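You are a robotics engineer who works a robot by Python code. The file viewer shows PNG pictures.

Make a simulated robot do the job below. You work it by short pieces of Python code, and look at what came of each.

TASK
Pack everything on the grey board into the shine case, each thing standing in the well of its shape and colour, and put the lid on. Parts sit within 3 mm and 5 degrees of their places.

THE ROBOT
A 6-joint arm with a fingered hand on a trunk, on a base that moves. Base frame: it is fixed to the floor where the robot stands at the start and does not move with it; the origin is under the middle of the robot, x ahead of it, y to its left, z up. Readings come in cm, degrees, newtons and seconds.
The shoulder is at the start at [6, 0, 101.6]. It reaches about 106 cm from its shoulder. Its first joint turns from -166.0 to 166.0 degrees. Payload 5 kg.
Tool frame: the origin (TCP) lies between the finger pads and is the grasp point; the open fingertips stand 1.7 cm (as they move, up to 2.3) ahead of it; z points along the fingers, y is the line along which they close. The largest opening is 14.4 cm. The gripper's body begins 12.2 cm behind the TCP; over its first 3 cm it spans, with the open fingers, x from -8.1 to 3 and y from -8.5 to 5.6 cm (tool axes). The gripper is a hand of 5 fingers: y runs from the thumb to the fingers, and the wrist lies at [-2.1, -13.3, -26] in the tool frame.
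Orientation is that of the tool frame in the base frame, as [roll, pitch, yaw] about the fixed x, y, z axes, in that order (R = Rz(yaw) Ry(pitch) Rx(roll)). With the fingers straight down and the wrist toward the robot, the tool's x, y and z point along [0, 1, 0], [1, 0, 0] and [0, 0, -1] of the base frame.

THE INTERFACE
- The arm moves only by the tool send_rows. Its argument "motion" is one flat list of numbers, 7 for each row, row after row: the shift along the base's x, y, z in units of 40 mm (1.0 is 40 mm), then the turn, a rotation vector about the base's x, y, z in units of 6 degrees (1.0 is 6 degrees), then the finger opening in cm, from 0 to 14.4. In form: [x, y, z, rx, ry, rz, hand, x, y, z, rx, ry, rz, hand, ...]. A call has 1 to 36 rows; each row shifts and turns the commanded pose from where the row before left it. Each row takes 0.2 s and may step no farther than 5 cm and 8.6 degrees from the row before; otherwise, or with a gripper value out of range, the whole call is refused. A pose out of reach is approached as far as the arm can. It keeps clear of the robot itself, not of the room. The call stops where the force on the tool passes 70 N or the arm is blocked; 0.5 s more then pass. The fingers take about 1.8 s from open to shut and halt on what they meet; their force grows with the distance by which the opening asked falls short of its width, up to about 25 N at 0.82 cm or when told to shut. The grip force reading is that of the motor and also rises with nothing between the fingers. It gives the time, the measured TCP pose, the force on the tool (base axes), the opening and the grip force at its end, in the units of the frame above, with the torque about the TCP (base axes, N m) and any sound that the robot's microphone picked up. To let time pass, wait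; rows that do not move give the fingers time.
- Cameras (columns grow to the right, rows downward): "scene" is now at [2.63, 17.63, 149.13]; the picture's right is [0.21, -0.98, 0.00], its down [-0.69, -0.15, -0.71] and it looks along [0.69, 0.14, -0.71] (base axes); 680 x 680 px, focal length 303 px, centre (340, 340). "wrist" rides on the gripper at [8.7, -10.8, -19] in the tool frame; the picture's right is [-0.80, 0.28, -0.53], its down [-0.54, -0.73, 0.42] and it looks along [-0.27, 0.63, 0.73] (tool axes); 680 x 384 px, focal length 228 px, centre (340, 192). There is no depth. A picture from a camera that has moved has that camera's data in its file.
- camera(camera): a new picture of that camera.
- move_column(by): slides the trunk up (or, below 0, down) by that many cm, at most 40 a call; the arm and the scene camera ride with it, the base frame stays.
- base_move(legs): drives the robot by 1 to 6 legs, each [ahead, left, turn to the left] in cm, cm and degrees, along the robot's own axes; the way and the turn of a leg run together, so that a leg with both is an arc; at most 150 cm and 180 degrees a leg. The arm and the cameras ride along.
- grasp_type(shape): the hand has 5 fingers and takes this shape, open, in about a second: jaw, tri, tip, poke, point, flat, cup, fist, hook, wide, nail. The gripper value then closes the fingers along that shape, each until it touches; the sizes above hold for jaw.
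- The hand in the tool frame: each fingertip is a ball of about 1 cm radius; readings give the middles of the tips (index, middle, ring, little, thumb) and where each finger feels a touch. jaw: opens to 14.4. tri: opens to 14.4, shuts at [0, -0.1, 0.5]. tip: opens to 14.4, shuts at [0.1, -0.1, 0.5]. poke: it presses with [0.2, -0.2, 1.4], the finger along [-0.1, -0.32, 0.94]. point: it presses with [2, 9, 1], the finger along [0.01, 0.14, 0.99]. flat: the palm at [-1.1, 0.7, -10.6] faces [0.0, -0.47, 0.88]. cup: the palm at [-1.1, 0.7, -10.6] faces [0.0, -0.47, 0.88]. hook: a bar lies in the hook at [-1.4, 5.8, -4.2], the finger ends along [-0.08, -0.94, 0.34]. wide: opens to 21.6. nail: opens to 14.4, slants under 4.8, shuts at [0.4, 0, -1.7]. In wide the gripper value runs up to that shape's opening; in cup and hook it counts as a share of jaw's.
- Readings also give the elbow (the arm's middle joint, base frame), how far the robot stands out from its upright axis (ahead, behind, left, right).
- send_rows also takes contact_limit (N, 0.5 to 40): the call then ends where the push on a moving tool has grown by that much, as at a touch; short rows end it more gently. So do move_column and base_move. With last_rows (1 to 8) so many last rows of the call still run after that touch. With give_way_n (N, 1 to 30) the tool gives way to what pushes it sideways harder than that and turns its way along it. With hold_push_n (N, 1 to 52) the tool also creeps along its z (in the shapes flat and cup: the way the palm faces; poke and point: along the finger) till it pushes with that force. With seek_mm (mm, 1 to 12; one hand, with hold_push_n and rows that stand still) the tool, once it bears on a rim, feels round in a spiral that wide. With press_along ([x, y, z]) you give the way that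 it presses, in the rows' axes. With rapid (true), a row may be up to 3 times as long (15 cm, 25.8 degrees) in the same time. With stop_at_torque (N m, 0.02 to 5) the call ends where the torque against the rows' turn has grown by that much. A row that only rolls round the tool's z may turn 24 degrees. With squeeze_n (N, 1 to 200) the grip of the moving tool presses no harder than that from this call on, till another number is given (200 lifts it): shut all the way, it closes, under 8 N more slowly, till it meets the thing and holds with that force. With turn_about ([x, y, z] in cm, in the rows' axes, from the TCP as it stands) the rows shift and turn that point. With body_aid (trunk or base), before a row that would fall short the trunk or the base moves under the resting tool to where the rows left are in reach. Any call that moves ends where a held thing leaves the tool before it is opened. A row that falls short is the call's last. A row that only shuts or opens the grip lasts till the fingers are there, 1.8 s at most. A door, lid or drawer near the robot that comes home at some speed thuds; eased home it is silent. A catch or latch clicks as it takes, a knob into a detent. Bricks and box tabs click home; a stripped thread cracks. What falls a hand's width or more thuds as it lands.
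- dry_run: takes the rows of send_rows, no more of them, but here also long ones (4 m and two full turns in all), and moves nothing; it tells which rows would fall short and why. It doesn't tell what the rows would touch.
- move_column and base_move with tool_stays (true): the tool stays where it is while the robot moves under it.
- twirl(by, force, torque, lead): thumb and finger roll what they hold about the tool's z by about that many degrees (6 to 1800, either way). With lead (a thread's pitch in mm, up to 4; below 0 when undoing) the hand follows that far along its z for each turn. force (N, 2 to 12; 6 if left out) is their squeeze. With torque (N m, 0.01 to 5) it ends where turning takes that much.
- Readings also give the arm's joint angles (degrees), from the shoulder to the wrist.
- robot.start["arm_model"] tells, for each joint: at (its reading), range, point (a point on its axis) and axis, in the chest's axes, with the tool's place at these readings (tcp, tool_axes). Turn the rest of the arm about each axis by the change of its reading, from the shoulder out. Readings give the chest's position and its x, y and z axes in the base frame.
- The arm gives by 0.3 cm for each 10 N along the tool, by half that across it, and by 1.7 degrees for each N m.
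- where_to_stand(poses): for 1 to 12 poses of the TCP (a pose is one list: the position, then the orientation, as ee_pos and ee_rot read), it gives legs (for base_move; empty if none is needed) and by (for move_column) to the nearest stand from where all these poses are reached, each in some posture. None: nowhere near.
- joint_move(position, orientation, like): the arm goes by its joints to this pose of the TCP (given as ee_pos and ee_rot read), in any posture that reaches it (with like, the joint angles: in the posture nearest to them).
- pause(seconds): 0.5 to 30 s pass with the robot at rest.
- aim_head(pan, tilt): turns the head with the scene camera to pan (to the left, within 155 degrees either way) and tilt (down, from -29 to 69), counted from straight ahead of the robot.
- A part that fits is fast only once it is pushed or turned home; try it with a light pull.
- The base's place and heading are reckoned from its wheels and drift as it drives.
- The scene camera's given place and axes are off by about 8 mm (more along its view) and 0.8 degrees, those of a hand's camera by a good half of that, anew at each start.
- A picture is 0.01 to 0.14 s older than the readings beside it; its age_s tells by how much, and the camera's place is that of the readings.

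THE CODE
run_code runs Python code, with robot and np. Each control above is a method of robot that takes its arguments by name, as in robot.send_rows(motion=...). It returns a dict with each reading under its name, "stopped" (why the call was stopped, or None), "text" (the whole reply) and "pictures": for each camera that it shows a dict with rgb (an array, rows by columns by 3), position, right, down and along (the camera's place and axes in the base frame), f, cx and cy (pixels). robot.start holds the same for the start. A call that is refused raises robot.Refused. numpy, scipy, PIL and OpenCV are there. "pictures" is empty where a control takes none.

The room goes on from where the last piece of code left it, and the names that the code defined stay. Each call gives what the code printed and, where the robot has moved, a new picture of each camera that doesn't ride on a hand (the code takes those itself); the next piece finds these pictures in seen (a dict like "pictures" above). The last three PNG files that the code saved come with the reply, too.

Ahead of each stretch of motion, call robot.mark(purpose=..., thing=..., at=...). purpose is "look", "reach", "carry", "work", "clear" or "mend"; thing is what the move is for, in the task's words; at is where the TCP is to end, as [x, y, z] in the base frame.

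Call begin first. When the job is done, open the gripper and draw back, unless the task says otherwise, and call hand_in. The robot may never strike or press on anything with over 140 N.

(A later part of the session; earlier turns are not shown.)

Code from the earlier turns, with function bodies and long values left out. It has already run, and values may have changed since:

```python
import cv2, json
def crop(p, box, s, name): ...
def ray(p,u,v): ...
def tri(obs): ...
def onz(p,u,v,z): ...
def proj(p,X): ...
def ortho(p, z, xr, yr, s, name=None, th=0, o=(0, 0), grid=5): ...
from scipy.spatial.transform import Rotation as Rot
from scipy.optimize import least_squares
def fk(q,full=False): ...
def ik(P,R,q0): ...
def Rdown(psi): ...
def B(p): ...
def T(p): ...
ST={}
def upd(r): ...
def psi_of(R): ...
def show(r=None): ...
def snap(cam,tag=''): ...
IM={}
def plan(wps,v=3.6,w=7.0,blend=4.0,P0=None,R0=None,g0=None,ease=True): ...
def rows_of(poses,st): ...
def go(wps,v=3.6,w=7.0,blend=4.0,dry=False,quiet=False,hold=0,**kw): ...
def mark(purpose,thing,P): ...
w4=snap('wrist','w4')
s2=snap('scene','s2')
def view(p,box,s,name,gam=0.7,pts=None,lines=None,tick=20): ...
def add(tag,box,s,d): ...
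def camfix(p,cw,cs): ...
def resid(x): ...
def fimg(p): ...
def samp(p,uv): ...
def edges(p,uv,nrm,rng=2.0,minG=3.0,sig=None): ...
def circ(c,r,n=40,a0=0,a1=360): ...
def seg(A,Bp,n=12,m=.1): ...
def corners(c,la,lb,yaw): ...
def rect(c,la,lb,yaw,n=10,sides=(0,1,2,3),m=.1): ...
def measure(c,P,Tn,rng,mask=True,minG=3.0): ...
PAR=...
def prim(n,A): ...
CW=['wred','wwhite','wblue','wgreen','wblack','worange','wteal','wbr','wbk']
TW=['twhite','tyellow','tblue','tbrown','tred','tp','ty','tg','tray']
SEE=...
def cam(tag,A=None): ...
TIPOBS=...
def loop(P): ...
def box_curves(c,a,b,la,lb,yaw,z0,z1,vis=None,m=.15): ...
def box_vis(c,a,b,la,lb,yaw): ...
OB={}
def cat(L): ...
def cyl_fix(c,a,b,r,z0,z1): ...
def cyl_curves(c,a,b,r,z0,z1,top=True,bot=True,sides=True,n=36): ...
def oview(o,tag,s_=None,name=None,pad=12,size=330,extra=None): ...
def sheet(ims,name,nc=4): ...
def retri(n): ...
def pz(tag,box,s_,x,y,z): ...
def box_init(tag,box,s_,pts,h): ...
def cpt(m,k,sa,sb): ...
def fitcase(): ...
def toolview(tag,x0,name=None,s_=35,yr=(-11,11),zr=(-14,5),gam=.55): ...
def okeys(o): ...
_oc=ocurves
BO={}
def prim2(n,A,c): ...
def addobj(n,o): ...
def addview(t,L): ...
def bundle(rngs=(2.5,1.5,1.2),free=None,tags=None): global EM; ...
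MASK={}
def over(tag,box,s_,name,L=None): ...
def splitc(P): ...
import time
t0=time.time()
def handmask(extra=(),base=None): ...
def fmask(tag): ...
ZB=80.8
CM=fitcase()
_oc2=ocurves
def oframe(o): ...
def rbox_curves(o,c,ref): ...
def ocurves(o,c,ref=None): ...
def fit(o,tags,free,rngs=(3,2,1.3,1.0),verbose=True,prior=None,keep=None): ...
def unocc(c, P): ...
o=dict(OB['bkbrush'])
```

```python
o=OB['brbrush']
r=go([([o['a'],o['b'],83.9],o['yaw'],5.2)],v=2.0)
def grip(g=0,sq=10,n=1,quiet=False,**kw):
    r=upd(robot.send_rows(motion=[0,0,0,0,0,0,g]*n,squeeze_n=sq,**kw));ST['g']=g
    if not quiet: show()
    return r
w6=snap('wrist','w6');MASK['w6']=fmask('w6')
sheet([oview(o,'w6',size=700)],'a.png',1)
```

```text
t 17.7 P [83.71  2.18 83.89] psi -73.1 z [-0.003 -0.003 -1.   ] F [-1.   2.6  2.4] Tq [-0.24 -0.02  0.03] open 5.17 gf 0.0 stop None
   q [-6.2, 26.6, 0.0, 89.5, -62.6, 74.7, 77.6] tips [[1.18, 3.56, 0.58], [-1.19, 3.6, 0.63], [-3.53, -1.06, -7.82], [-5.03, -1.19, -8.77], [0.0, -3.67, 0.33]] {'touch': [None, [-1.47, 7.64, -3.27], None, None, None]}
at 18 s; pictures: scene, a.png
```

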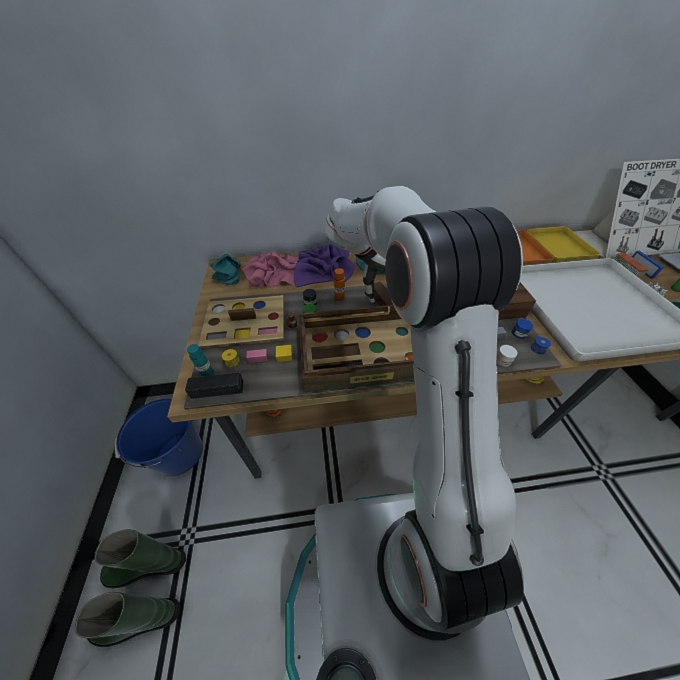

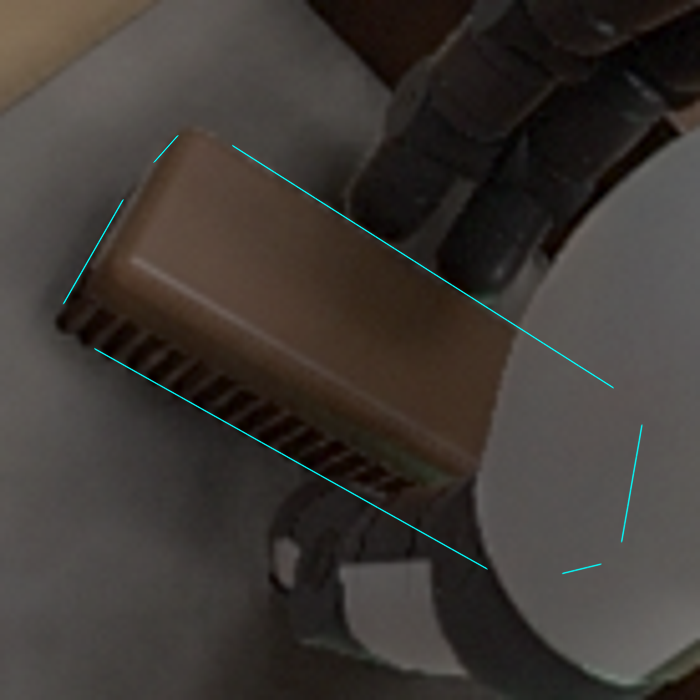

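```python
HP=dict(my=6.3,mz=-7.7)
def twolink(A,Cc,l1,l2,bulge):
    d=Cc-A;D=np.linalg.norm(d);u=d/D;D=min(D,l1+l2-1e-3);x=(D*D+l1*l1-l2*l2)/(2*D);h=np.sqrt(max(l1*l1-x*x,0))
    n=np.array(bulge,float);n=n-u*(n@u);n/=np.linalg.norm(n);return A+u*x+n*h
def hand(tips):
    tips=np.array(tips,float);ax=np.array([0,.88,.47]);caps=[]
    for i,(mx,dl) in enumerate([(.9,0),(-1.15,.3),(-3.2,-.3),(-5.25,-.9)]):
        M=np.array([mx,HP['my'],HP['mz']])+dl*ax;t=tips[i]
        if t[2]>-4.5:
            P=twolink(M,t,4.7,4.8,[0,1,0]);D=P+(t-P)*.62+[0,.12,.1]
        else:
            D=t+np.array([0,1.35,1.3]);P=twolink(M,D,4.7,3.15,[0,.4,1])
        caps+=[('f%dp'%i,M,P,1.05),('f%dm'%i,P,D,1.0),('f%dd'%i,D,t,1.0),('palm%d'%i,M-ax*.5+[0,.1,-.2],M-ax*8.5+[0,0,-.2],1.6)]
    t=tips[4];C0=np.array(HP.get('cmc',[.2,-1.6,-10.2]));g=-t[1]
    MC=np.array(HP.get('mc',[-.9,-4.6,-5.4]))+np.array([0,-.42,-.27])*(g-3.7)
    IP=twolink(MC,t,3.9,2.1,[-.4,-1,0])
    caps+=[('tm',C0,MC,1.6),('tp',MC,IP,1.2),('td',IP,t,1.1)]
    return caps
def hview(tag,box,s_,name=None,gam=.55):
    p=IM[tag];c=cam(tag);L=[]
    for n,A,Bb,r_ in hand(p['r']['fingertips']):
        if n.startswith('palm'): continue
        W=p['P']+np.array([A,Bb])@p['R'].T;uv=proj(c,W);L.append((uv,(255,0,255)))
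        for k in(0,1):
            rr=r_*c['f']/((W[k]-c['position'])@c['along']);t=np.linspace(0,6.3,30);L.append(uv[k]+rr*np.c_[np.cos(t),np.sin(t)])
    return view(c,box,s_,name,gam,lines=L)
print(w6['r']['text'])
sheet([hview('w4',(280,110,480,310),3.5),hview('w5',(280,110,480,310),3.5),hview('w1',(280,130,480,330),3.5) ,hview('s2',(410,230,510,330),7),hview('s5',(330,210,430,310),7)],'a.png',3)
```

```text
clock: 17.7
ee_pos: [79.41, 26.56, 83.89]
ee_rot: [179.9, 0.2, 33.9]
wrist_force: [-1.7, 2.2, 2.4]
ft_torque: [-0.22, -0.09, 0.03]
opening: 5.17
gripper_force: 0.0
shape: tri
fingertips: [[1.18, 3.56, 0.58], [-1.19, 3.6, 0.63], [-3.53, -1.06, -7.82], [-5.03, -1.19, -8.77], [0.0, -3.67, 0.33]]
touch: [-, [-1.47, 7.64, -3.27], -, -, -]
joint angles: [-6.2, 26.6, 0.0, 89.5, -62.6, 74.7, 77.6]
elbow: [34.42, 21.03, 124.57]
joints allow a turn about the tool's z of: [70.0, -50.0]
trunk travel left (down, up): [-35.5, 23.5]
robot x, y, heading: [11.11, 11.85, 17.2]
stands out: [76.1, 31.9, 31.9, 31.9]
chest position: [11.2, 11.78, 94.57]
chest axes: [[0.9557, 0.2944, -0.0012], [-0.2944, 0.9557, -0.0007], [0.0009, 0.001, 1.0]]
head pan, tilt: [-7.1, 48.0]
at 18 s; pictures: none, as the robot has not moved
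```

View /workdir/runs/start0/a.png

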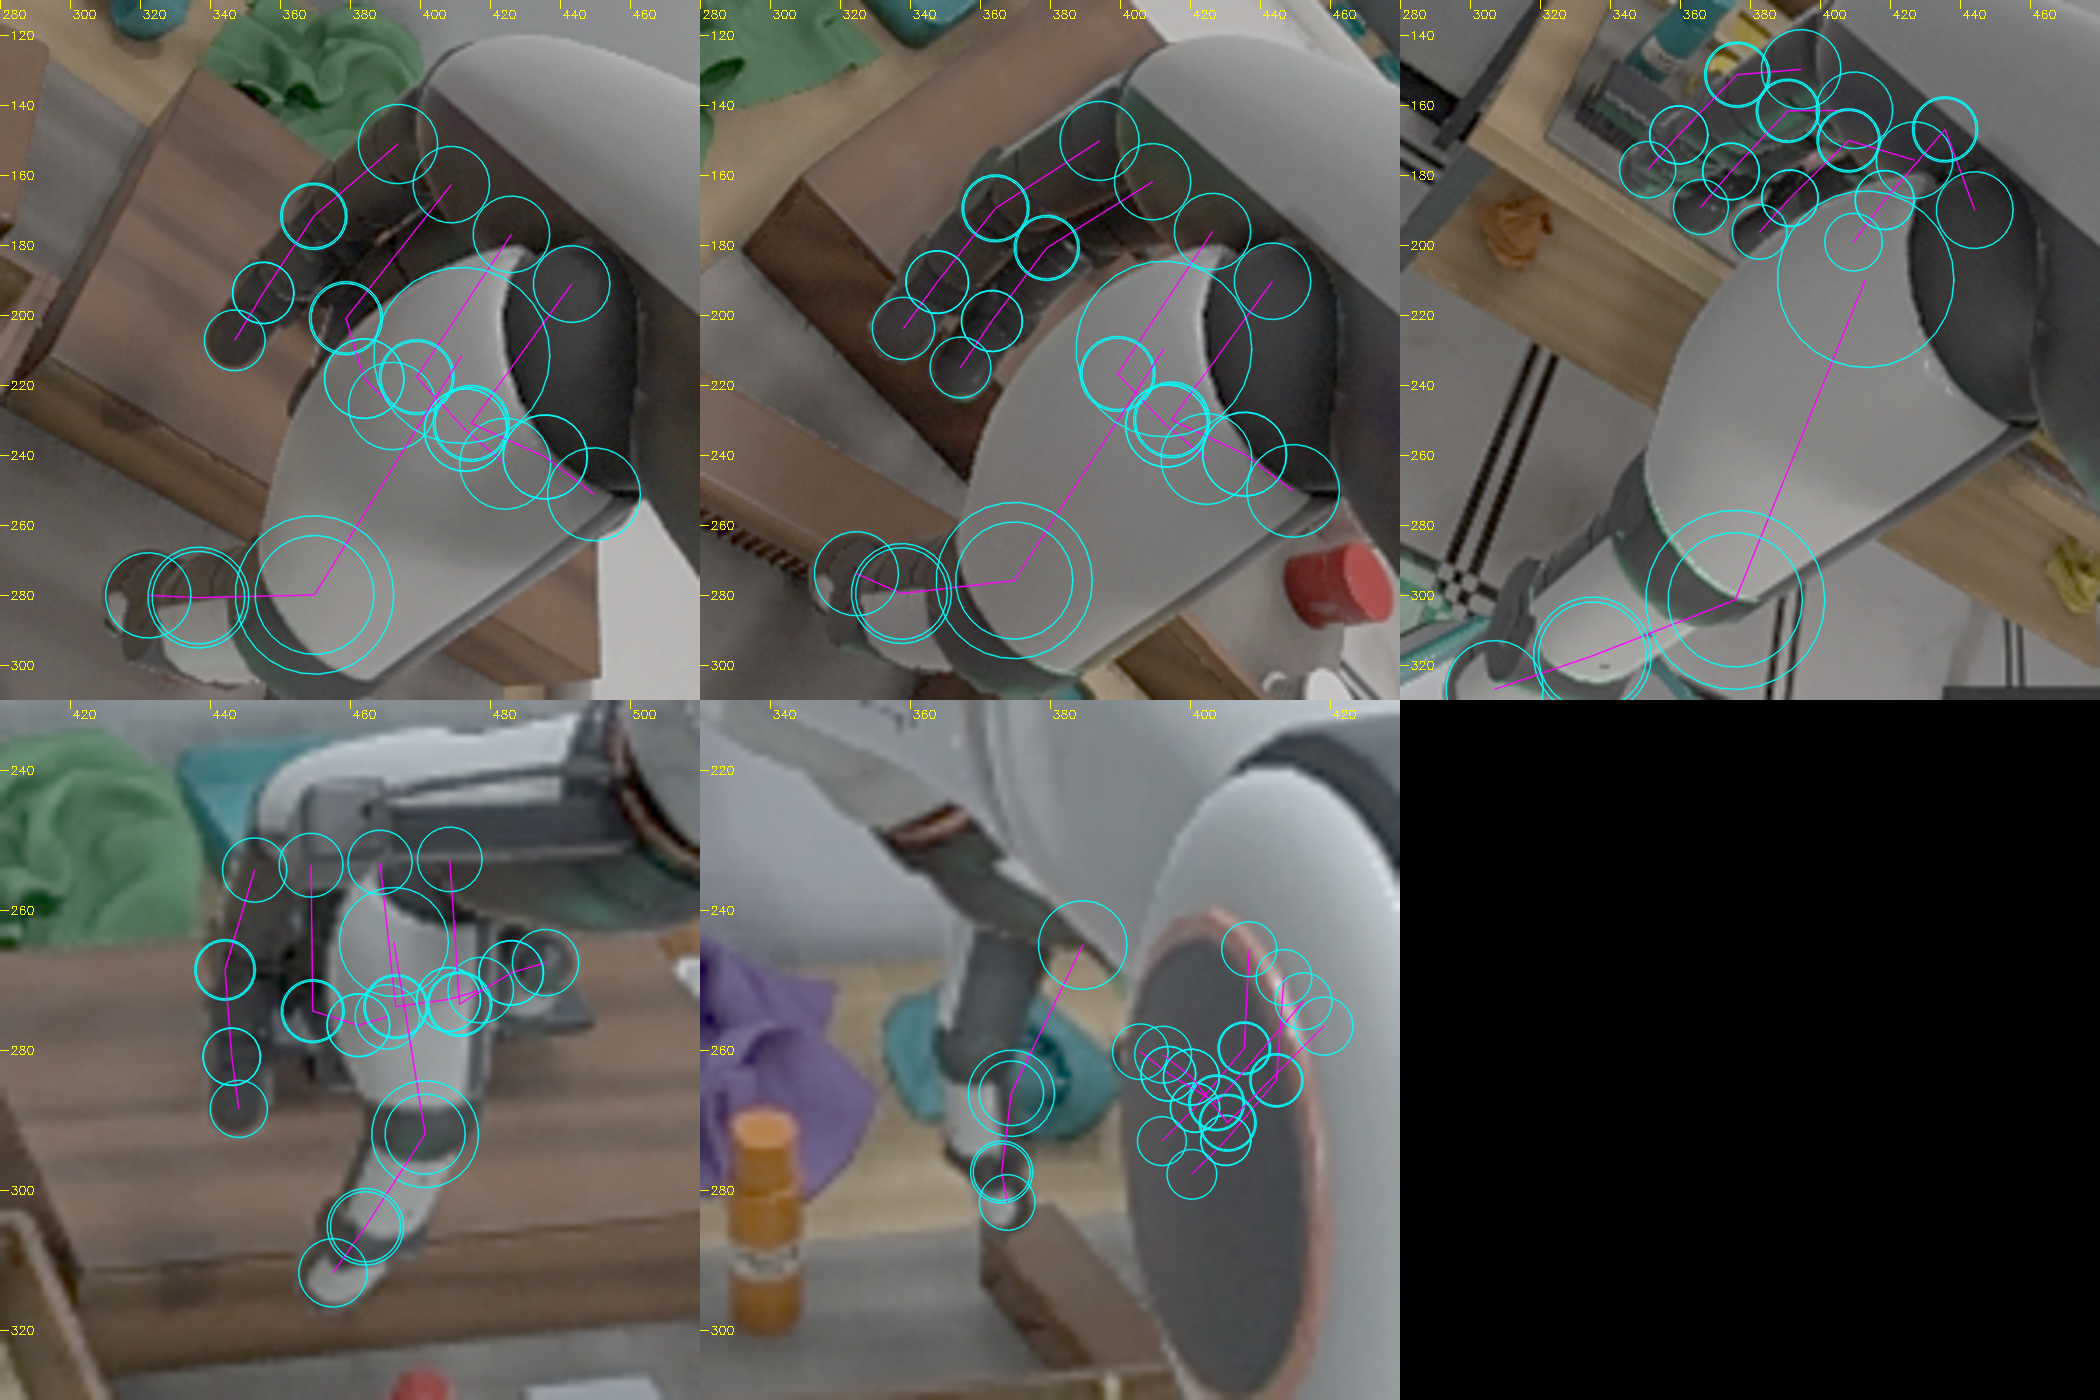

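```python
def ttri(wt,st,a,b):
    x,e=tri([(cam(wt),*a),(cam(st),*b)]);p=IM[wt];return ((x-p['P'])@p['R']).round(2),e
print('MCP',ttri('w5','s5',(368,282),(366,259.5)),ttri('w4','s2',(366,286),(470,290)))
print('IP',ttri('w5','s5',(333,284),(370,276.5)),ttri('w4','s2',(331,287),(462,306)))
print('CMC',ttri('w5','s5',(437,218),(374,241)))
print('mid PIP',ttri('w4','s2',(378,199),(455,275)),'DIP',ttri('w4','s2',(372,226),(460,281)))
print('idx PIP',ttri('w4','s2',(368,174),(443,268)),'DIP',ttri('w4','s2',(353,194),(443,279)))
sheet([view(s2,(425,240,505,320),8,None,.45,tick=10),view(w4,(340,140,420,240),6.4,None,.4,tick=10)[:, :512].repeat(1,0)[:640,:512] if False else view(w4,(330,140,430,240),6.4,None,.4,tick=10)],'h1.png',2)
```

```text
MCP (array([ 0.48, -6.29, -7.26]), array([0.29, 0.29])) (array([ 0.32, -6.09, -7.18]), array([0.04, 0.04]))
IP (array([-0.04, -5.24, -1.85]), array([0.07, 0.07])) (array([ 0.27, -5.53, -2.37]), array([0.01, 0.01]))
CMC (array([  0.74,  -4.1 , -12.18]), array([0.59, 0.59]))
mid PIP (array([-1.65,  4.55, -3.06]), array([0.15, 0.15])) DIP (array([-0.41, -0.4 , -5.09]), array([0.07, 0.07]))
idx PIP (array([ 1.42,  4.88, -4.93]), array([0.09, 0.09])) DIP (array([ 1.4 ,  3.38, -2.95]), array([0.1, 0.1]))
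at 18 s; pictures: h1.png
```

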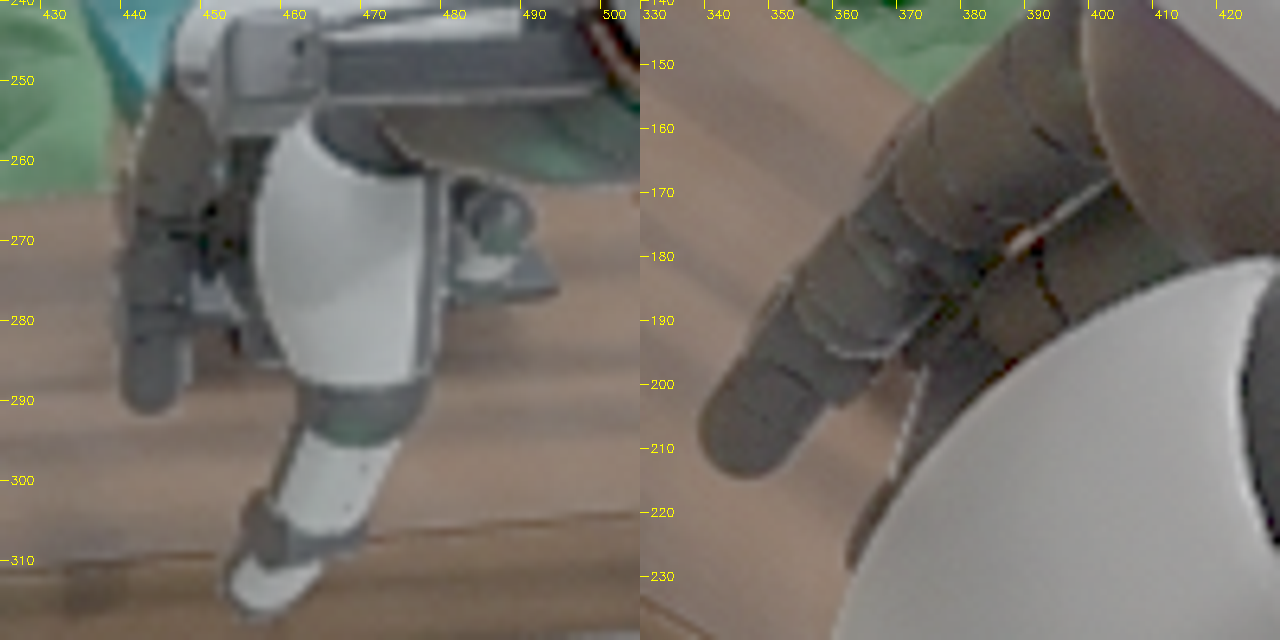

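```python
def hand(tips):
    tips=np.array(tips,float);ax=np.array([0,.88,.47]);caps=[]
    for i,(mx,dl) in enumerate([(.9,0),(-1.15,.3),(-3.2,-.3),(-5.25,-.9)]):
        M=np.array([mx,HP['my'],HP['mz']])+dl*ax;t=tips[i]
        if t[2]>-4.5 and not(i==3 and t[2]<-4):
            P=twolink(M,t,4.7,4.8,[0,1,0]);D=P+(t-P)*.62+[0,.12,.1]
        else:
            D=t+np.array([0,1.2,1.8]);P=twolink(M,D,4.7,3.4,[0,.4,1])
        caps+=[('f%dp'%i,M,P,1.05),('f%dm'%i,P,D,1.0),('f%dd'%i,D,t,1.0),('palm%d'%i,M-ax*.5+[0,.1,-.2],M-ax*8.5+[0,0,-.2],1.6)]
    t=tips[4];g=-t[1];MC=np.array([.2,-6.0-.3*(g-3.94),-5.75-.08*(g-3.94)])
    IP=twolink(MC,t,3.95,2.55,[0,-1,0])
    caps+=[('tm',np.array([.5,-4,-12.2]),MC,1.6),('tp',MC,IP,1.15),('td',IP,t,1.1),('cam',np.array([8.7,-10.8,-19]),np.array([0,-9,-21.]),2.5)]
    return caps
def tips_of(shape,op):
    h=op/2+1.05
    cur=[[-1.22,-.44,-6.6],[-3.53,-1.06,-7.82],[-5.17,-1.2,-8.77]]
    if shape=='tip': return [[0,h-.05,.6]]+cur+[[0,-h-.03,.38]]
    if shape=='tri': return [[1.18,h-.07,.55],[-1.2,h-.07,.6]]+cur[1:]+[[0,-h-.03,.36]]
    return [[.9,h-.05,.55],[-1.6,h-.05,.6],[-3.9,h,0],[-6.05,h+.2,-2.1],[0,-h-.03,.36]]
RC=Rot.from_euler('z',PAR['cyaw'][0],degrees=True).as_matrix()
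def Cs(a,b,z): return RC@[a,b,0]+[CM['ca'],CM['cb'],z]
def sd_box(P,a,b,la,lb,yaw,z0,z1):
    Q=(P-[a,b,(z0+z1)/2])@Rot.from_euler('z',yaw,degrees=True).as_matrix();q=np.abs(Q)-[la/2,lb/2,(z1-z0)/2]
    return np.linalg.norm(np.maximum(q,0),axis=-1)+np.minimum(q.max(-1),0)
def sd_cyl(P,a,b,r,z0,z1):
    q=np.stack([np.hypot(P[...,0]-a,P[...,1]-b)-r,np.abs(P[...,2]-(z0+z1)/2)-(z1-z0)/2],-1)
    return np.linalg.norm(np.maximum(q,0),axis=-1)+np.minimum(q.max(-1),0)
def fixed_world():
    y=PAR['cyaw'][0];W={}
    def bx(n,a,b,la,lb,z0,z1): c=Cs(a,b,0);W[n]=('box',c[0],c[1],la,lb,y,z0,z1)
    for n,s_ in(('back',1),('front',-1)):
        bx('lip_'+n,s_*9.27,0,.55,30.3,80.8,87.47);bx('wall_'+n,s_*9.57,0,1.15,31.5,80.8,86.57);bx('ledge_'+n,s_*8.72,3.1,.56,23,85.35,85.92);bx('stop_'+n,s_*8.72,-8.06,.56,.65,85.35,87.47)
    for n,s_ in(('left',1),('right',-1)):
        bx('lip_'+n,0,s_*14.87,19.1,.55,80.8,87.47);bx('wall_'+n,0,s_*15.17,20.3,1.15,80.8,86.57)
    bx('insert',0,0,18,29.2,80.8,82.41);W['board']=('box',75,8,60,140,y,78,80.8)
    return W
def shape_of(o):
    if o['k'] in('jar','spool','bot'): return ('cyl',o['a'],o['b'],o['r'],o['z0'],o['z0']+o['h'])
    return ('box',o['a'],o['b'],o['la'],o['lb'],o['yaw'],o['z0'],o['z0']+o['h'])
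def clear(P,R,tips,W,skip=(),top=1):
    caps=hand(tips);t=np.linspace(0,1,7)[:,None]
    pts=np.array([A+t*(Bb-A) for _,A,Bb,_ in caps])@R.T+P;rad=np.array([c[3] for c in caps])[:,None];res=[]
    for n,s_ in W.items():
        if n in skip: continue
        d=(sd_box if s_[0]=='box' else sd_cyl)(pts,*s_[1:])-rad;i=np.unravel_index(d.argmin(),d.shape);res.append((round(float(d[i]),2),n,caps[i[0]][0]))
    res.sort();return res[0] if top==1 else res[:top]
def Rt(psi,beta=0,alpha=0):
    # beta>0: the hand leans to its +x side (about the pinch axis); alpha>0: leans to the fingers' side
    return Rdown(psi)@Rot.from_euler('y',-beta,degrees=True).as_matrix()@Rot.from_euler('x',alpha,degrees=True).as_matrix()
print((Rt(0,20)@[0,0,-1]).round(2),(Rt(0,0,20)@[0,0,-1]).round(2))
ZF=81.45
def seated(n):
    if n in('wbr','wbk'): return ('box',PAR[n][0],PAR[n][1],3.6,11.8,PAR['cyaw'][0],ZF,ZF+3.6)
    if n in('wteal','worange'): return ('cyl',PAR[n][0],PAR[n][1],1.55,ZF,ZF+9.75)
    return ('cyl',PAR[n][0],PAR[n][1],1.97,ZF,ZF+3.75)
def scan(n,placed,psis,betas,zc=84.6,op=4.5,shape='tip',best=6):
    W=fixed_world();W.update({m:seated(m) for m in placed});out=[]
    for psi in psis:
        for be in betas:
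            R=Rt(psi,be);P=np.array([*PAR[n][:2],zc])-R@[0,0,.5];out.append((clear(P,R,tips_of(shape,op),W),psi,be))
    return out
for placed in([],['wbr','wbk']):
    out=scan('wred',placed,range(-180,180,5),range(-50,51,5));print(placed)
    for be in range(-50,51,10): print(sorted([o for o in out if o[2]==be],reverse=True)[:2])
```

```text
[-0.    0.34  0.94] [ 0.34 -0.    0.94]
[]
[((0.02, 'lip_left', 'td'), -55, -50), ((-0.22, 'lip_left', 'tp'), -60, -50)]
[((-0.07, 'ledge_back', 'f0m'), -55, -40), ((-0.42, 'lip_left', 'tp'), -60, -40)]
[((-0.3, 'lip_left', 'tp'), -55, -30), ((-0.61, 'ledge_back', 'f0m'), -50, -30)]
[((-0.58, 'lip_left', 'tp'), -55, -20), ((-0.72, 'ledge_back', 'f0m'), -50, -20)]
[((-0.79, 'lip_left', 'tp'), -135, -10), ((-0.8, 'lip_left', 'tp'), -55, -10)]
[((-0.69, 'lip_left', 'tp'), -130, 0), ((-0.86, 'lip_left', 'tp'), -125, 0)]
[((-0.77, 'lip_back', 'tp'), -125, 10), ((-0.81, 'lip_left', 'f0m'), 135, 10)]
[((-0.57, 'lip_left', 'f0p'), 135, 20), ((-0.73, 'ledge_back', 'td'), 140, 20)]
[((-0.36, 'ledge_back', 'td'), 135, 30), ((-0.61, 'ledge_back', 'td'), 140, 30)]
[((-0.26, 'ledge_back', 'td'), 135, 40), ((-0.52, 'lip_left', 'f0p'), 130, 40)]
[((-0.18, 'ledge_back', 'td'), 135, 50), ((-0.28, 'lip_left', 'f0p'), 130, 50)]
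['wbr', 'wbk']
[((-1.25, 'wall_back', 'f0m'), -30, -50), ((-1.25, 'lip_left', 'f0m'), 65, -50)]
[((-0.81, 'ledge_back', 'f0m'), -45, -40), ((-0.94, 'wbr', 'f3p'), -50, -40)]
[((-0.3, 'lip_left', 'tp'), -55, -30), ((-0.61, 'ledge_back', 'f0m'), -50, -30)]
[((-0.58, 'lip_left', 'tp'), -55, -20), ((-0.72, 'ledge_back', 'f0m'), -50, -20)]
[((-0.79, 'lip_left', 'tp'), -135, -10), ((-0.8, 'lip_left', 'tp'), -55, -10)]
[((-0.69, 'lip_left', 'tp'), -130, 0), ((-0.86, 'lip_left', 'tp'), -125, 0)]
[((-0.77, 'lip_back', 'tp'), -125, 10), ((-0.81, 'lip_left', 'f0m'), 135, 10)]
[((-0.57, 'lip_left', 'f0p'), 135, 20), ((-0.73, 'ledge_back', 'td'), 140, 20)]
[((-0.44, 'wbr', 'f0d'), 135, 30), ((-0.69, 'wbr', 'f0d'), 140, 30)]
[((-0.52, 'lip_left', 'f0p'), 130, 40), ((-0.6, 'wbr', 'f0d'), 135, 40)]
[((-0.38, 'wbr', 'f0m'), 130, 50), ((-0.75, 'wbr', 'f0d'), 135, 50)]
at 18 s; pictures: none, as the robot has not moved
```

```python
r=grip(0,10)
w7=snap('wrist','w7');MASK['w7']=fmask('w7')
o=fit(OB['brbrush'],['w7'],['a','b','yaw'])
o6=fit(OB['brbrush'],['w6'],['a','b','yaw'])
sheet([oview(o,'w7',size=700),oview(o6,'w6',size=700)],'g1.png',2)
```

```text
t 19.0 P [83.55  1.99 83.84] psi -73.2 z [-0.007  0.003 -1.   ] F [-0.7 -0.5  0.6] Tq [-0.04  0.01 -0.01] open 3.41 gf 10.3 stop None
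   q [-5.9, 26.5, 0.0, 89.4, -62.1, 74.5, 77.3] tips [[1.19, 2.52, 0.43], [-1.19, 2.55, 0.64], [-3.47, -1.0, -8.3], [-5.08, -1.16, -9.08], [-0.03, -3.0, 0.44]] {'touch': [[1.21, 1.65, 0.57], [-1.31, 1.66, 0.58], None, None, [-0.01, -2.13, 0.37]]}
{'k': 'rbox', 'a': 83.66, 'b': 2.24, 'lb': 11.79, 'la': 3.64, 'yaw': -74.57, 'h': 3.59, 'z0': 80.8, 'rho': 0.3, 'ins': -0.0, 'hb': 1.5} n 22 med 0.09 sd [0.02 0.05 0.69]
{'k': 'rbox', 'a': 83.74, 'b': 2.13, 'lb': 11.79, 'la': 3.64, 'yaw': -73.54, 'h': 3.59, 'z0': 80.8, 'rho': 0.3, 'ins': -0.0, 'hb': 1.5} n 30 med 0.15 sd [0.02 0.03 0.48]
at 19 s; pictures: scene, g1.png
```

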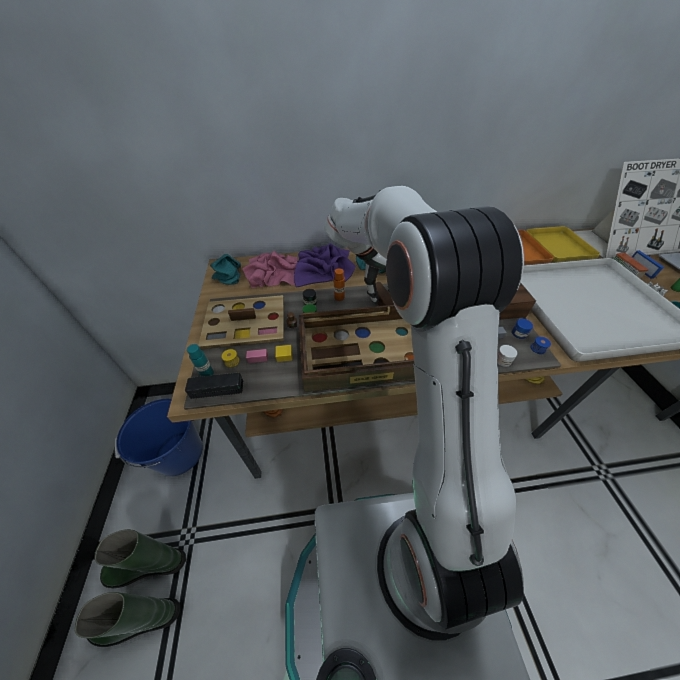

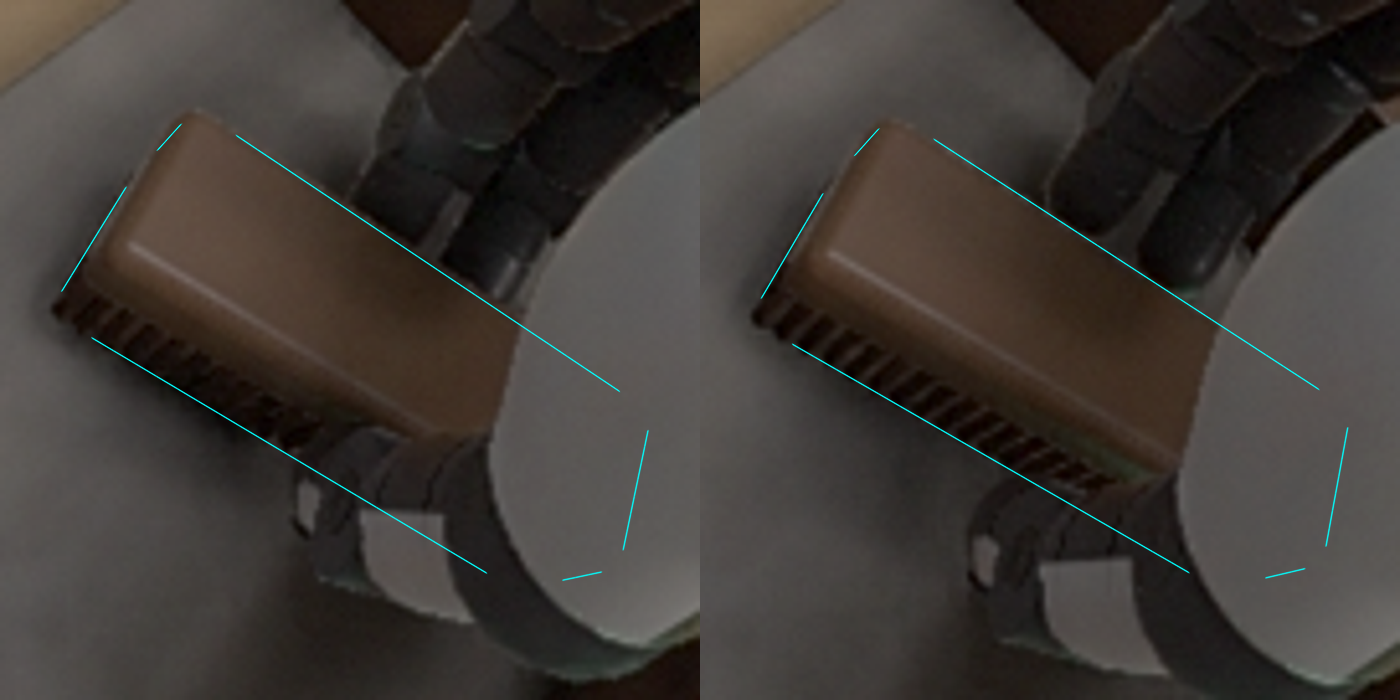

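```python
CY=float(PAR['cyaw'][0])
inh=np.array([0.2,-0.22,3.04])   # the thing's bottom middle in the tool frame
def tcp_for(ab,zb,R,inh): return np.array([ab[0],ab[1],zb])-R@inh
R=Rdown(CY);Ph=tcp_for(PAR['wbr'],83.5,R,inh)
mark('carry','brown brush',tcp_for(PAR['wbr'],ZF,R,inh))
P=ST['P']
wp=[([P[0],P[1]+.6,93.5],-73,0),([Ph[0]+3,Ph[1]-2.5,93.5],-6,0),([Ph[0],Ph[1],92],R,0),(Ph,R,0)]
W=fixed_world();W['orange']=shape_of(OB['borange']);W['lid']=('box',82.7,-21.1,20.3,31.5,.6,80.8,87)
ps,_=plan(wp,3.2,7,2.5)
print([clear(p,r_,tips_of('tri',3.5),W) for p,r_,g in ps])
r=go(wp,v=3.2,blend=2.5)
w8=snap('wrist','w8');MASK['w8']=fmask('w8')
def held(o,inh,tag,yawrel=0):
    p=IM[tag];X=p['P']+p['R']@inh;o=dict(o);up=-p['R'][:,2]
    o.update(a=X[0],b=X[1],z0=X[2],yaw=psi_of(p['R'])+yawrel,ta=float(np.degrees(-up[1])),tb=float(np.degrees(up[0])));return o
o=held(OB['brbrush'],inh,'w8');c=cam('w8')
view(c,(180,130,420,330),5,'g2.png',lines=[proj(c,l[0]) for l in ocurves(o,c)]+[(proj(c,l),(255,255,0)) for n in CW for l in splitc(prim(n,PAR)[0])]);
```

```text
[(0.89, 'lid', 'f1p'), (3.05, 'lid', 'f1m'), (5.35, 'lid', 'f1d'), (7.06, 'lid', 'f1d'), (6.37, 'lip_back', 'td'), (5.35, 'lip_back', 'td'), (4.72, 'lip_back', 'td'), (4.57, 'lip_back', 'td'), (4.67, 'lip_back', 'f1d'), (4.45, 'lip_back', 'f1d'), (4.44, 'lip_back', 'f1d'), (4.55, 'lip_back', 'f0d'), (4.96, 'lip_back', 'f0d'), (5.53, 'lip_back', 'f0d'), (5.17, 'lip_back', 'f1m'), (3.31, 'lip_back', 'f1m'), (2.36, 'lip_back', 'f1p')]
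t 22.9 P [65.94 18.4  86.53] psi 0.6 z [ 0.007  0.004 -1.   ] F [ 0.4  0.4 -0.8] Tq [-0.02 -0.    0.03] open 3.21 gf 10.0 stop None
   q [-13.9, -13.0, 0.0, 133.5, -26.7, 27.9, 21.7] tips [[1.17, 2.54, 0.54], [-1.21, 2.33, 0.6], [-3.52, -0.6, -9.29], [-5.31, -0.78, -10.03], [-0.03, -3.0, 0.44]] {'touch': [[1.24, 1.66, 0.6], [-1.24, 1.62, 0.49], None, None, [0.03, -2.16, 0.34]]}
at 23 s; pictures: scene, g2.png
```

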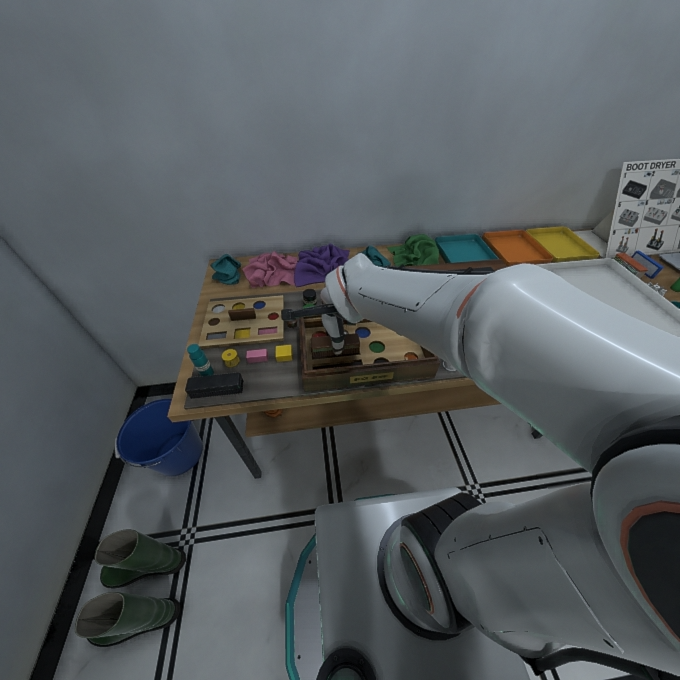

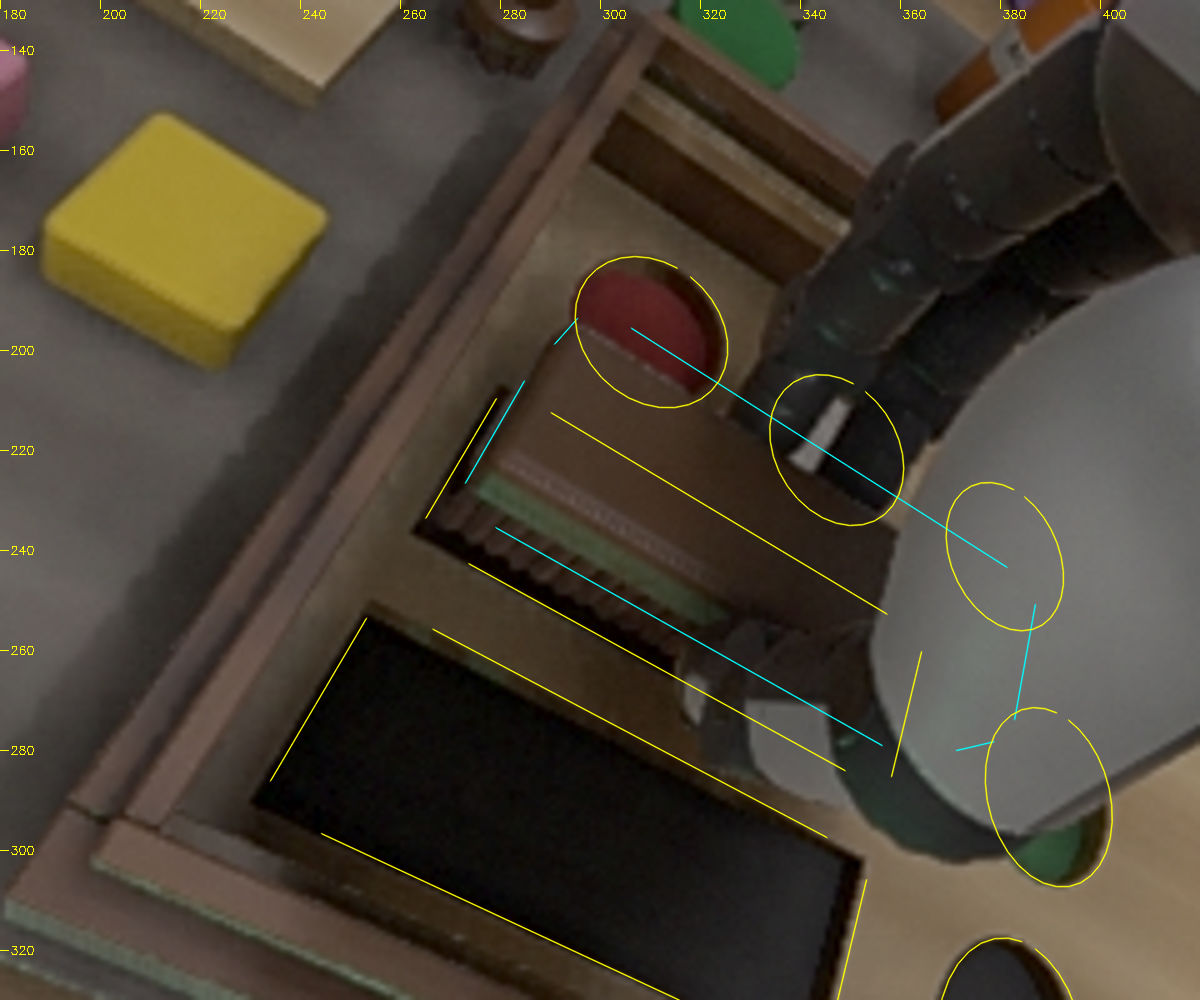

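```python
a=view(w7,(255,180,375,300),6,None,.5,tick=10);b=view(w8,(255,180,375,300),6,None,.5,tick=10)
sheet([a,b],'g3.png',2)
print(w8['age_s'],w7['age_s'])
addview('w8',['wred','wbk','wblack','wbr','tp','ty','tray'])
M=fmask('w8');cv2.fillPoly(M,[np.array([(262,232),(282,203),(290,188),(380,240),(360,285),(270,238)],np.int32)],1);MASK['w8']=M
PAR['d_w8']=np.zeros(6)
bundle((2,1.3),free=['d_w8'],tags=['w8']);print(PAR['d_w8'].round(3))
```

```text
0.044 0.025
rng 2 n 190 med 0.060
rng 1.3 n 192 med 0.055
[ 0.034 -0.109  0.011 -0.143 -0.003  0.016]
at 23 s; pictures: g3.png
```

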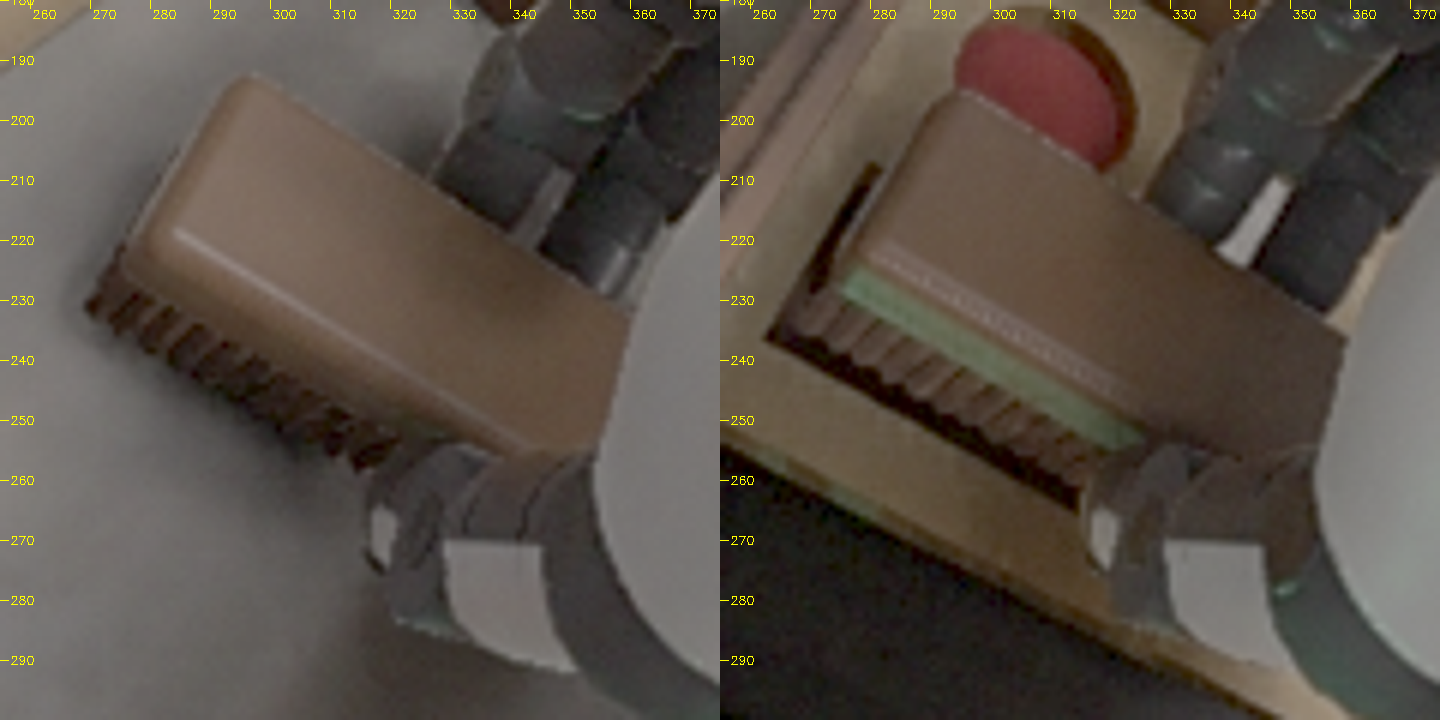

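```python
o=dict(OB['brbrush']);o.update(la=3.8,lb=12.0,rho=.45,ins=.1)
def rbox_curves(o,c,ref):
    rho=o.get('rho',.25);ins=o.get('ins',0);rb=o.get('rb',rho)
    def pts(o):
        O,R=oframe(o);rho=o.get('rho',.25);A=o['la']/2;Bb=o['lb']/2;sg=np.array([[1,1],[1,-1],[-1,-1],[-1,1]])
        Ct=np.c_[sg*[A-rho,Bb-rho],np.full(4,o['h']-rho)];Cb=np.c_[sg*[A-ins-rb,Bb-ins-rb],np.full(4,rb)];Cv=np.c_[sg*[A-rho,Bb-rho],np.full(4,o.get('hb',rho))]
        return O+Ct@R.T,O+Cb@R.T,O+Cv@R.T,O+R@[0,0,o['h']/2],R
    Ct,Cb,Cv,M,R=pts(ref);nn=np.array([[1,0,0],[0,-1,0],[-1,0,0],[0,1,0]])@R.T
    vis=[(c['position']-Ct[i])@nn[i]>0 for i in range(4)]
    Ct,Cb,Cv,M,R=pts(o);L=[]
    for i in range(4):
        j=(i+1)%4;n=max(8,int(3*(ref['lb'] if i%2==0 else ref['la'])))
        L.append((*seg(Cb[i],Cb[j],n,.04),rb) if vis[i] else (*seg(Ct[i],Ct[j],n,.04),rho))
        if vis[i]!=vis[j]: L.append((*seg(Cv[j],Ct[j],4,.15),rho))
    out=[]
    for P,Tn,rr in L:
        n=np.cross(Tn,P-c['position']);n/=np.linalg.norm(n,axis=1)[:,None];n*=np.sign(((P-M)*n).sum(1))[:,None];out.append((P+rr*n,Tn))
    return out
o['rb']=0.05
o=fit(o,['w3','w4','w5','w6','s2'],['a','b','yaw','h','ins','rho'],keep=unocc);OB['brbrush']=o
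def tight(tag):
    p=IM[tag];c=cam(tag);M=handmask();tips=np.array(p['r']['fingertips']);uv=proj(c,p['P']+tips@p['R'].T);I=lambda q:tuple(int(round(x)) for x in q)
    cv2.line(M,I(uv[4]),(372,278),1,30);cv2.line(M,I(uv[4]+[6,6]),(372,285),1,34);return M
def intool(o,tag):
    p=IM[tag];O,R=oframe(o);Rr=p['R'].T@R@Rdown(0);return ((O-p['P'])@p['R']),np.degrees(Rot.from_matrix(Rr).as_rotvec())
MASK['w7']=tight('w7');M8=MASK['w8'];MASK['w8']=tight('w8')
o7=fit(o,['w7'],['a','b','yaw']);print(np.round(intool(o7,'w7'),2))
o8=held(o,np.array([.2,-.25,3.3]),'w8')
for fr in(['a','b','yaw','z0'],['b','yaw','z0'],['b','yaw','z0','tb']):
    o8f=fit(o8,['w8'],fr,prior=dict(a=.1,tb=3));print(np.round(intool(o8f,'w8'),2))
o8f=fit(o8,['w8'],['b','yaw','z0'])
sheet([oview(o7,'w7',size=700),oview(o8f,'w8',size=700)],'g4.png',2)
```

```text
{'k': 'rbox', 'a': 83.79, 'b': 2.09, 'lb': 12.0, 'la': 3.8, 'yaw': -72.84, 'h': 3.75, 'z0': 80.8, 'rho': 0.72, 'ins': 0.15, 'hb': 1.5, 'rb': 0.05} n 312 med 0.15 sd [0.01 0.01 0.14 0.04 0.01 0.06]
{'k': 'rbox', 'a': 83.72, 'b': 2.08, 'lb': 12.0, 'la': 3.8, 'yaw': -73.74, 'h': 3.75, 'z0': 80.8, 'rho': 0.72, 'ins': 0.15, 'hb': 1.5, 'rb': 0.05} n 47 med 0.16 sd [0.01 0.02 0.52]
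[[ 0.2  -0.02  3.04]
 [-0.3   0.3   0.53]]
{'k': 'rbox', 'a': 65.27, 'b': 18.66, 'lb': 12.0, 'la': 3.8, 'yaw': -0.34, 'h': 3.75, 'z0': 83.38, 'rho': 0.72, 'ins': 0.15, 'hb': 1.5, 'rb': 0.05, 'ta': 0.2, 'tb': -0.4} n 57 med 0.11 sd [0.05 0.01 0.3  0.08]
[[ 0.25 -0.69  3.14]
 [ 0.   -0.    0.94]]
{'k': 'rbox', 'a': 65.71, 'b': 18.57, 'lb': 12.0, 'la': 3.8, 'yaw': 1.63, 'h': 3.75, 'z0': 82.66, 'rho': 0.72, 'ins': 0.15, 'hb': 1.5, 'rb': 0.05, 'ta': 0.2, 'tb': -0.4} n 56 med 0.15 sd [0.02 0.24 0.02]
[[ 0.15 -0.25  3.87]
 [ 0.   -0.   -1.03]]
{'k': 'rbox', 'a': 65.71, 'b': 18.52, 'lb': 12.0, 'la': 3.8, 'yaw': 1.01, 'h': 3.75, 'z0': 82.21, 'rho': 0.72, 'ins': 0.15, 'hb': 1.5, 'rb': 0.05, 'ta': 0.2, 'tb': 8.72} n 61 med 0.22 sd [ 0.09  0.29  0.61 13.59]
[[ 0.1  -0.26  4.32]
 [ 9.11  0.13 -0.39]]
{'k': 'rbox', 'a': 65.71, 'b': 18.57, 'lb': 12.0, 'la': 3.8, 'yaw': 1.63, 'h': 3.75, 'z0': 82.66, 'rho': 0.72, 'ins': 0.15, 'hb': 1.5, 'rb': 0.05, 'ta': 0.2, 'tb': -0.4} n 56 med 0.15 sd [0.02 0.24 0.02]
at 23 s; pictures: g4.png
```

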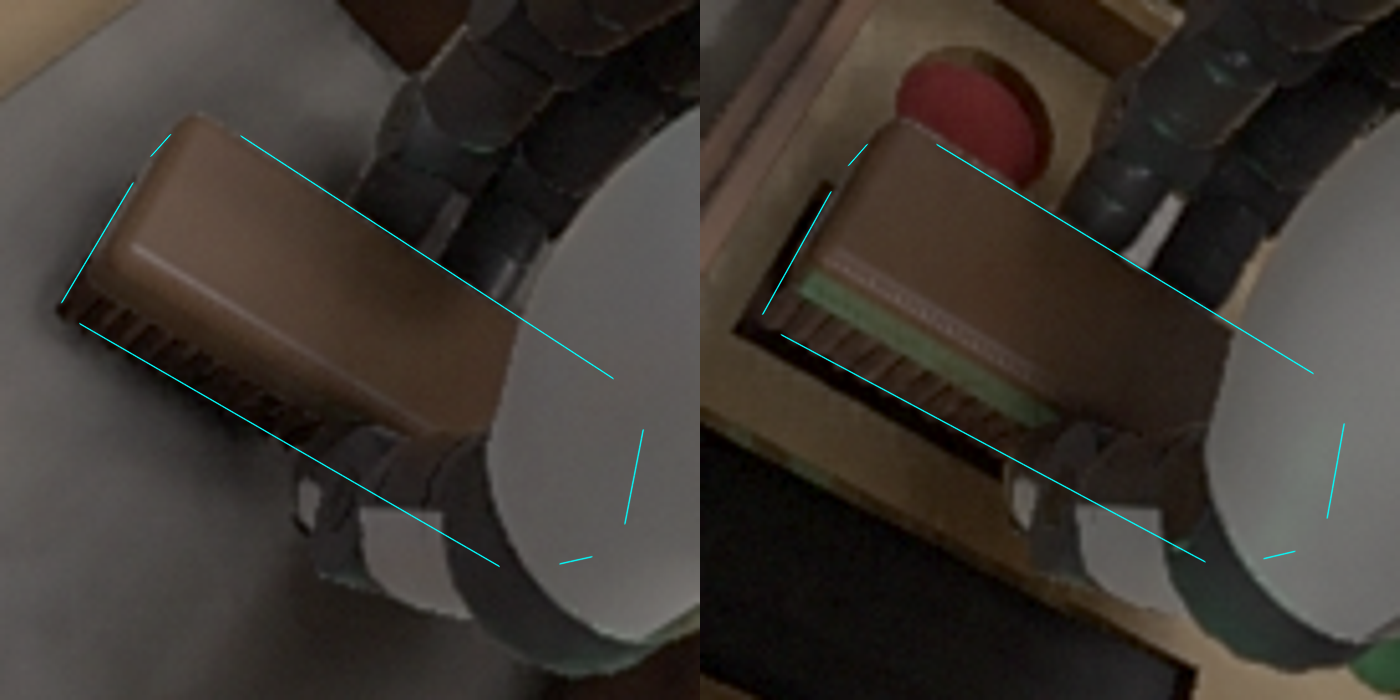

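```python
def rel(steps,g=None,quiet=False,**kw):
    """steps: list of (shift in table frame cm, rotvec deg[, g])"""
    m=[]
    for s_ in steps:
        gg=s_[2] if len(s_)>2 else (ST['g'] if g is None else g)
        m+=list(B(s_[0])/4)+list(B(s_[1])/6)+[gg]
    r=upd(robot.send_rows(motion=[float(x) for x in m],**kw));ST['g']=gg
    if not quiet: show()
    return r
Z3=np.zeros(3)
def lower(dxy,fast,slow,R=None,lim=3,step=.16,**kw):
    rv=Z3 if R is None else np.degrees(Rot.from_matrix(R@ST['R'].T).as_rotvec())
    n=max(1,int(np.ceil(fast/.45)));k=min(n,2)
    st=[(np.array([dxy[0]/k*(i<k),dxy[1]/k*(i<k),-fast/n]),rv/k*(i<k)) for i in range(n)]
    m=int(np.ceil(slow/step));st+=[(np.array([0,0,-slow/m]),Z3)]*m
    return rel(st,contact_limit=lim,**kw)
r=lower([-.21,0.02],.3,1.9,Rdown(CY))
w9=snap('wrist','w9');c=cam('w9')
view(c,(220,150,420,330),5,'g2.png',.55,lines=[(proj(c,l),(255,255,0)) for n in CW for l in splitc(prim(n,PAR)[0])]);
```

```text
t 24.7 P [65.74 18.56 85.81] psi 0.5 z [-0.004  0.003 -1.   ] F [1.5 0.1 0.8] Tq [ 0.02 -0.07 -0.01] open 3.22 gf 10.0 stop stopped in row 7: the force on the tool changed by as much as was asked; the commanded pose now lies on the row's line, as far along as the tool got
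   q [-14.0, -12.3, 0.0, 133.8, -26.7, 27.3, 22.3] tips [[1.17, 2.54, 0.54], [-1.21, 2.33, 0.6], [-3.52, -0.6, -9.29], [-5.31, -0.78, -10.03], [-0.03, -3.0, 0.44]] {'touch': [[1.22, 1.63, 0.63], [-1.14, 1.7, 0.48], None, None, [0.0, -2.09, 0.39]]}
at 25 s; pictures: scene, g2.png
```

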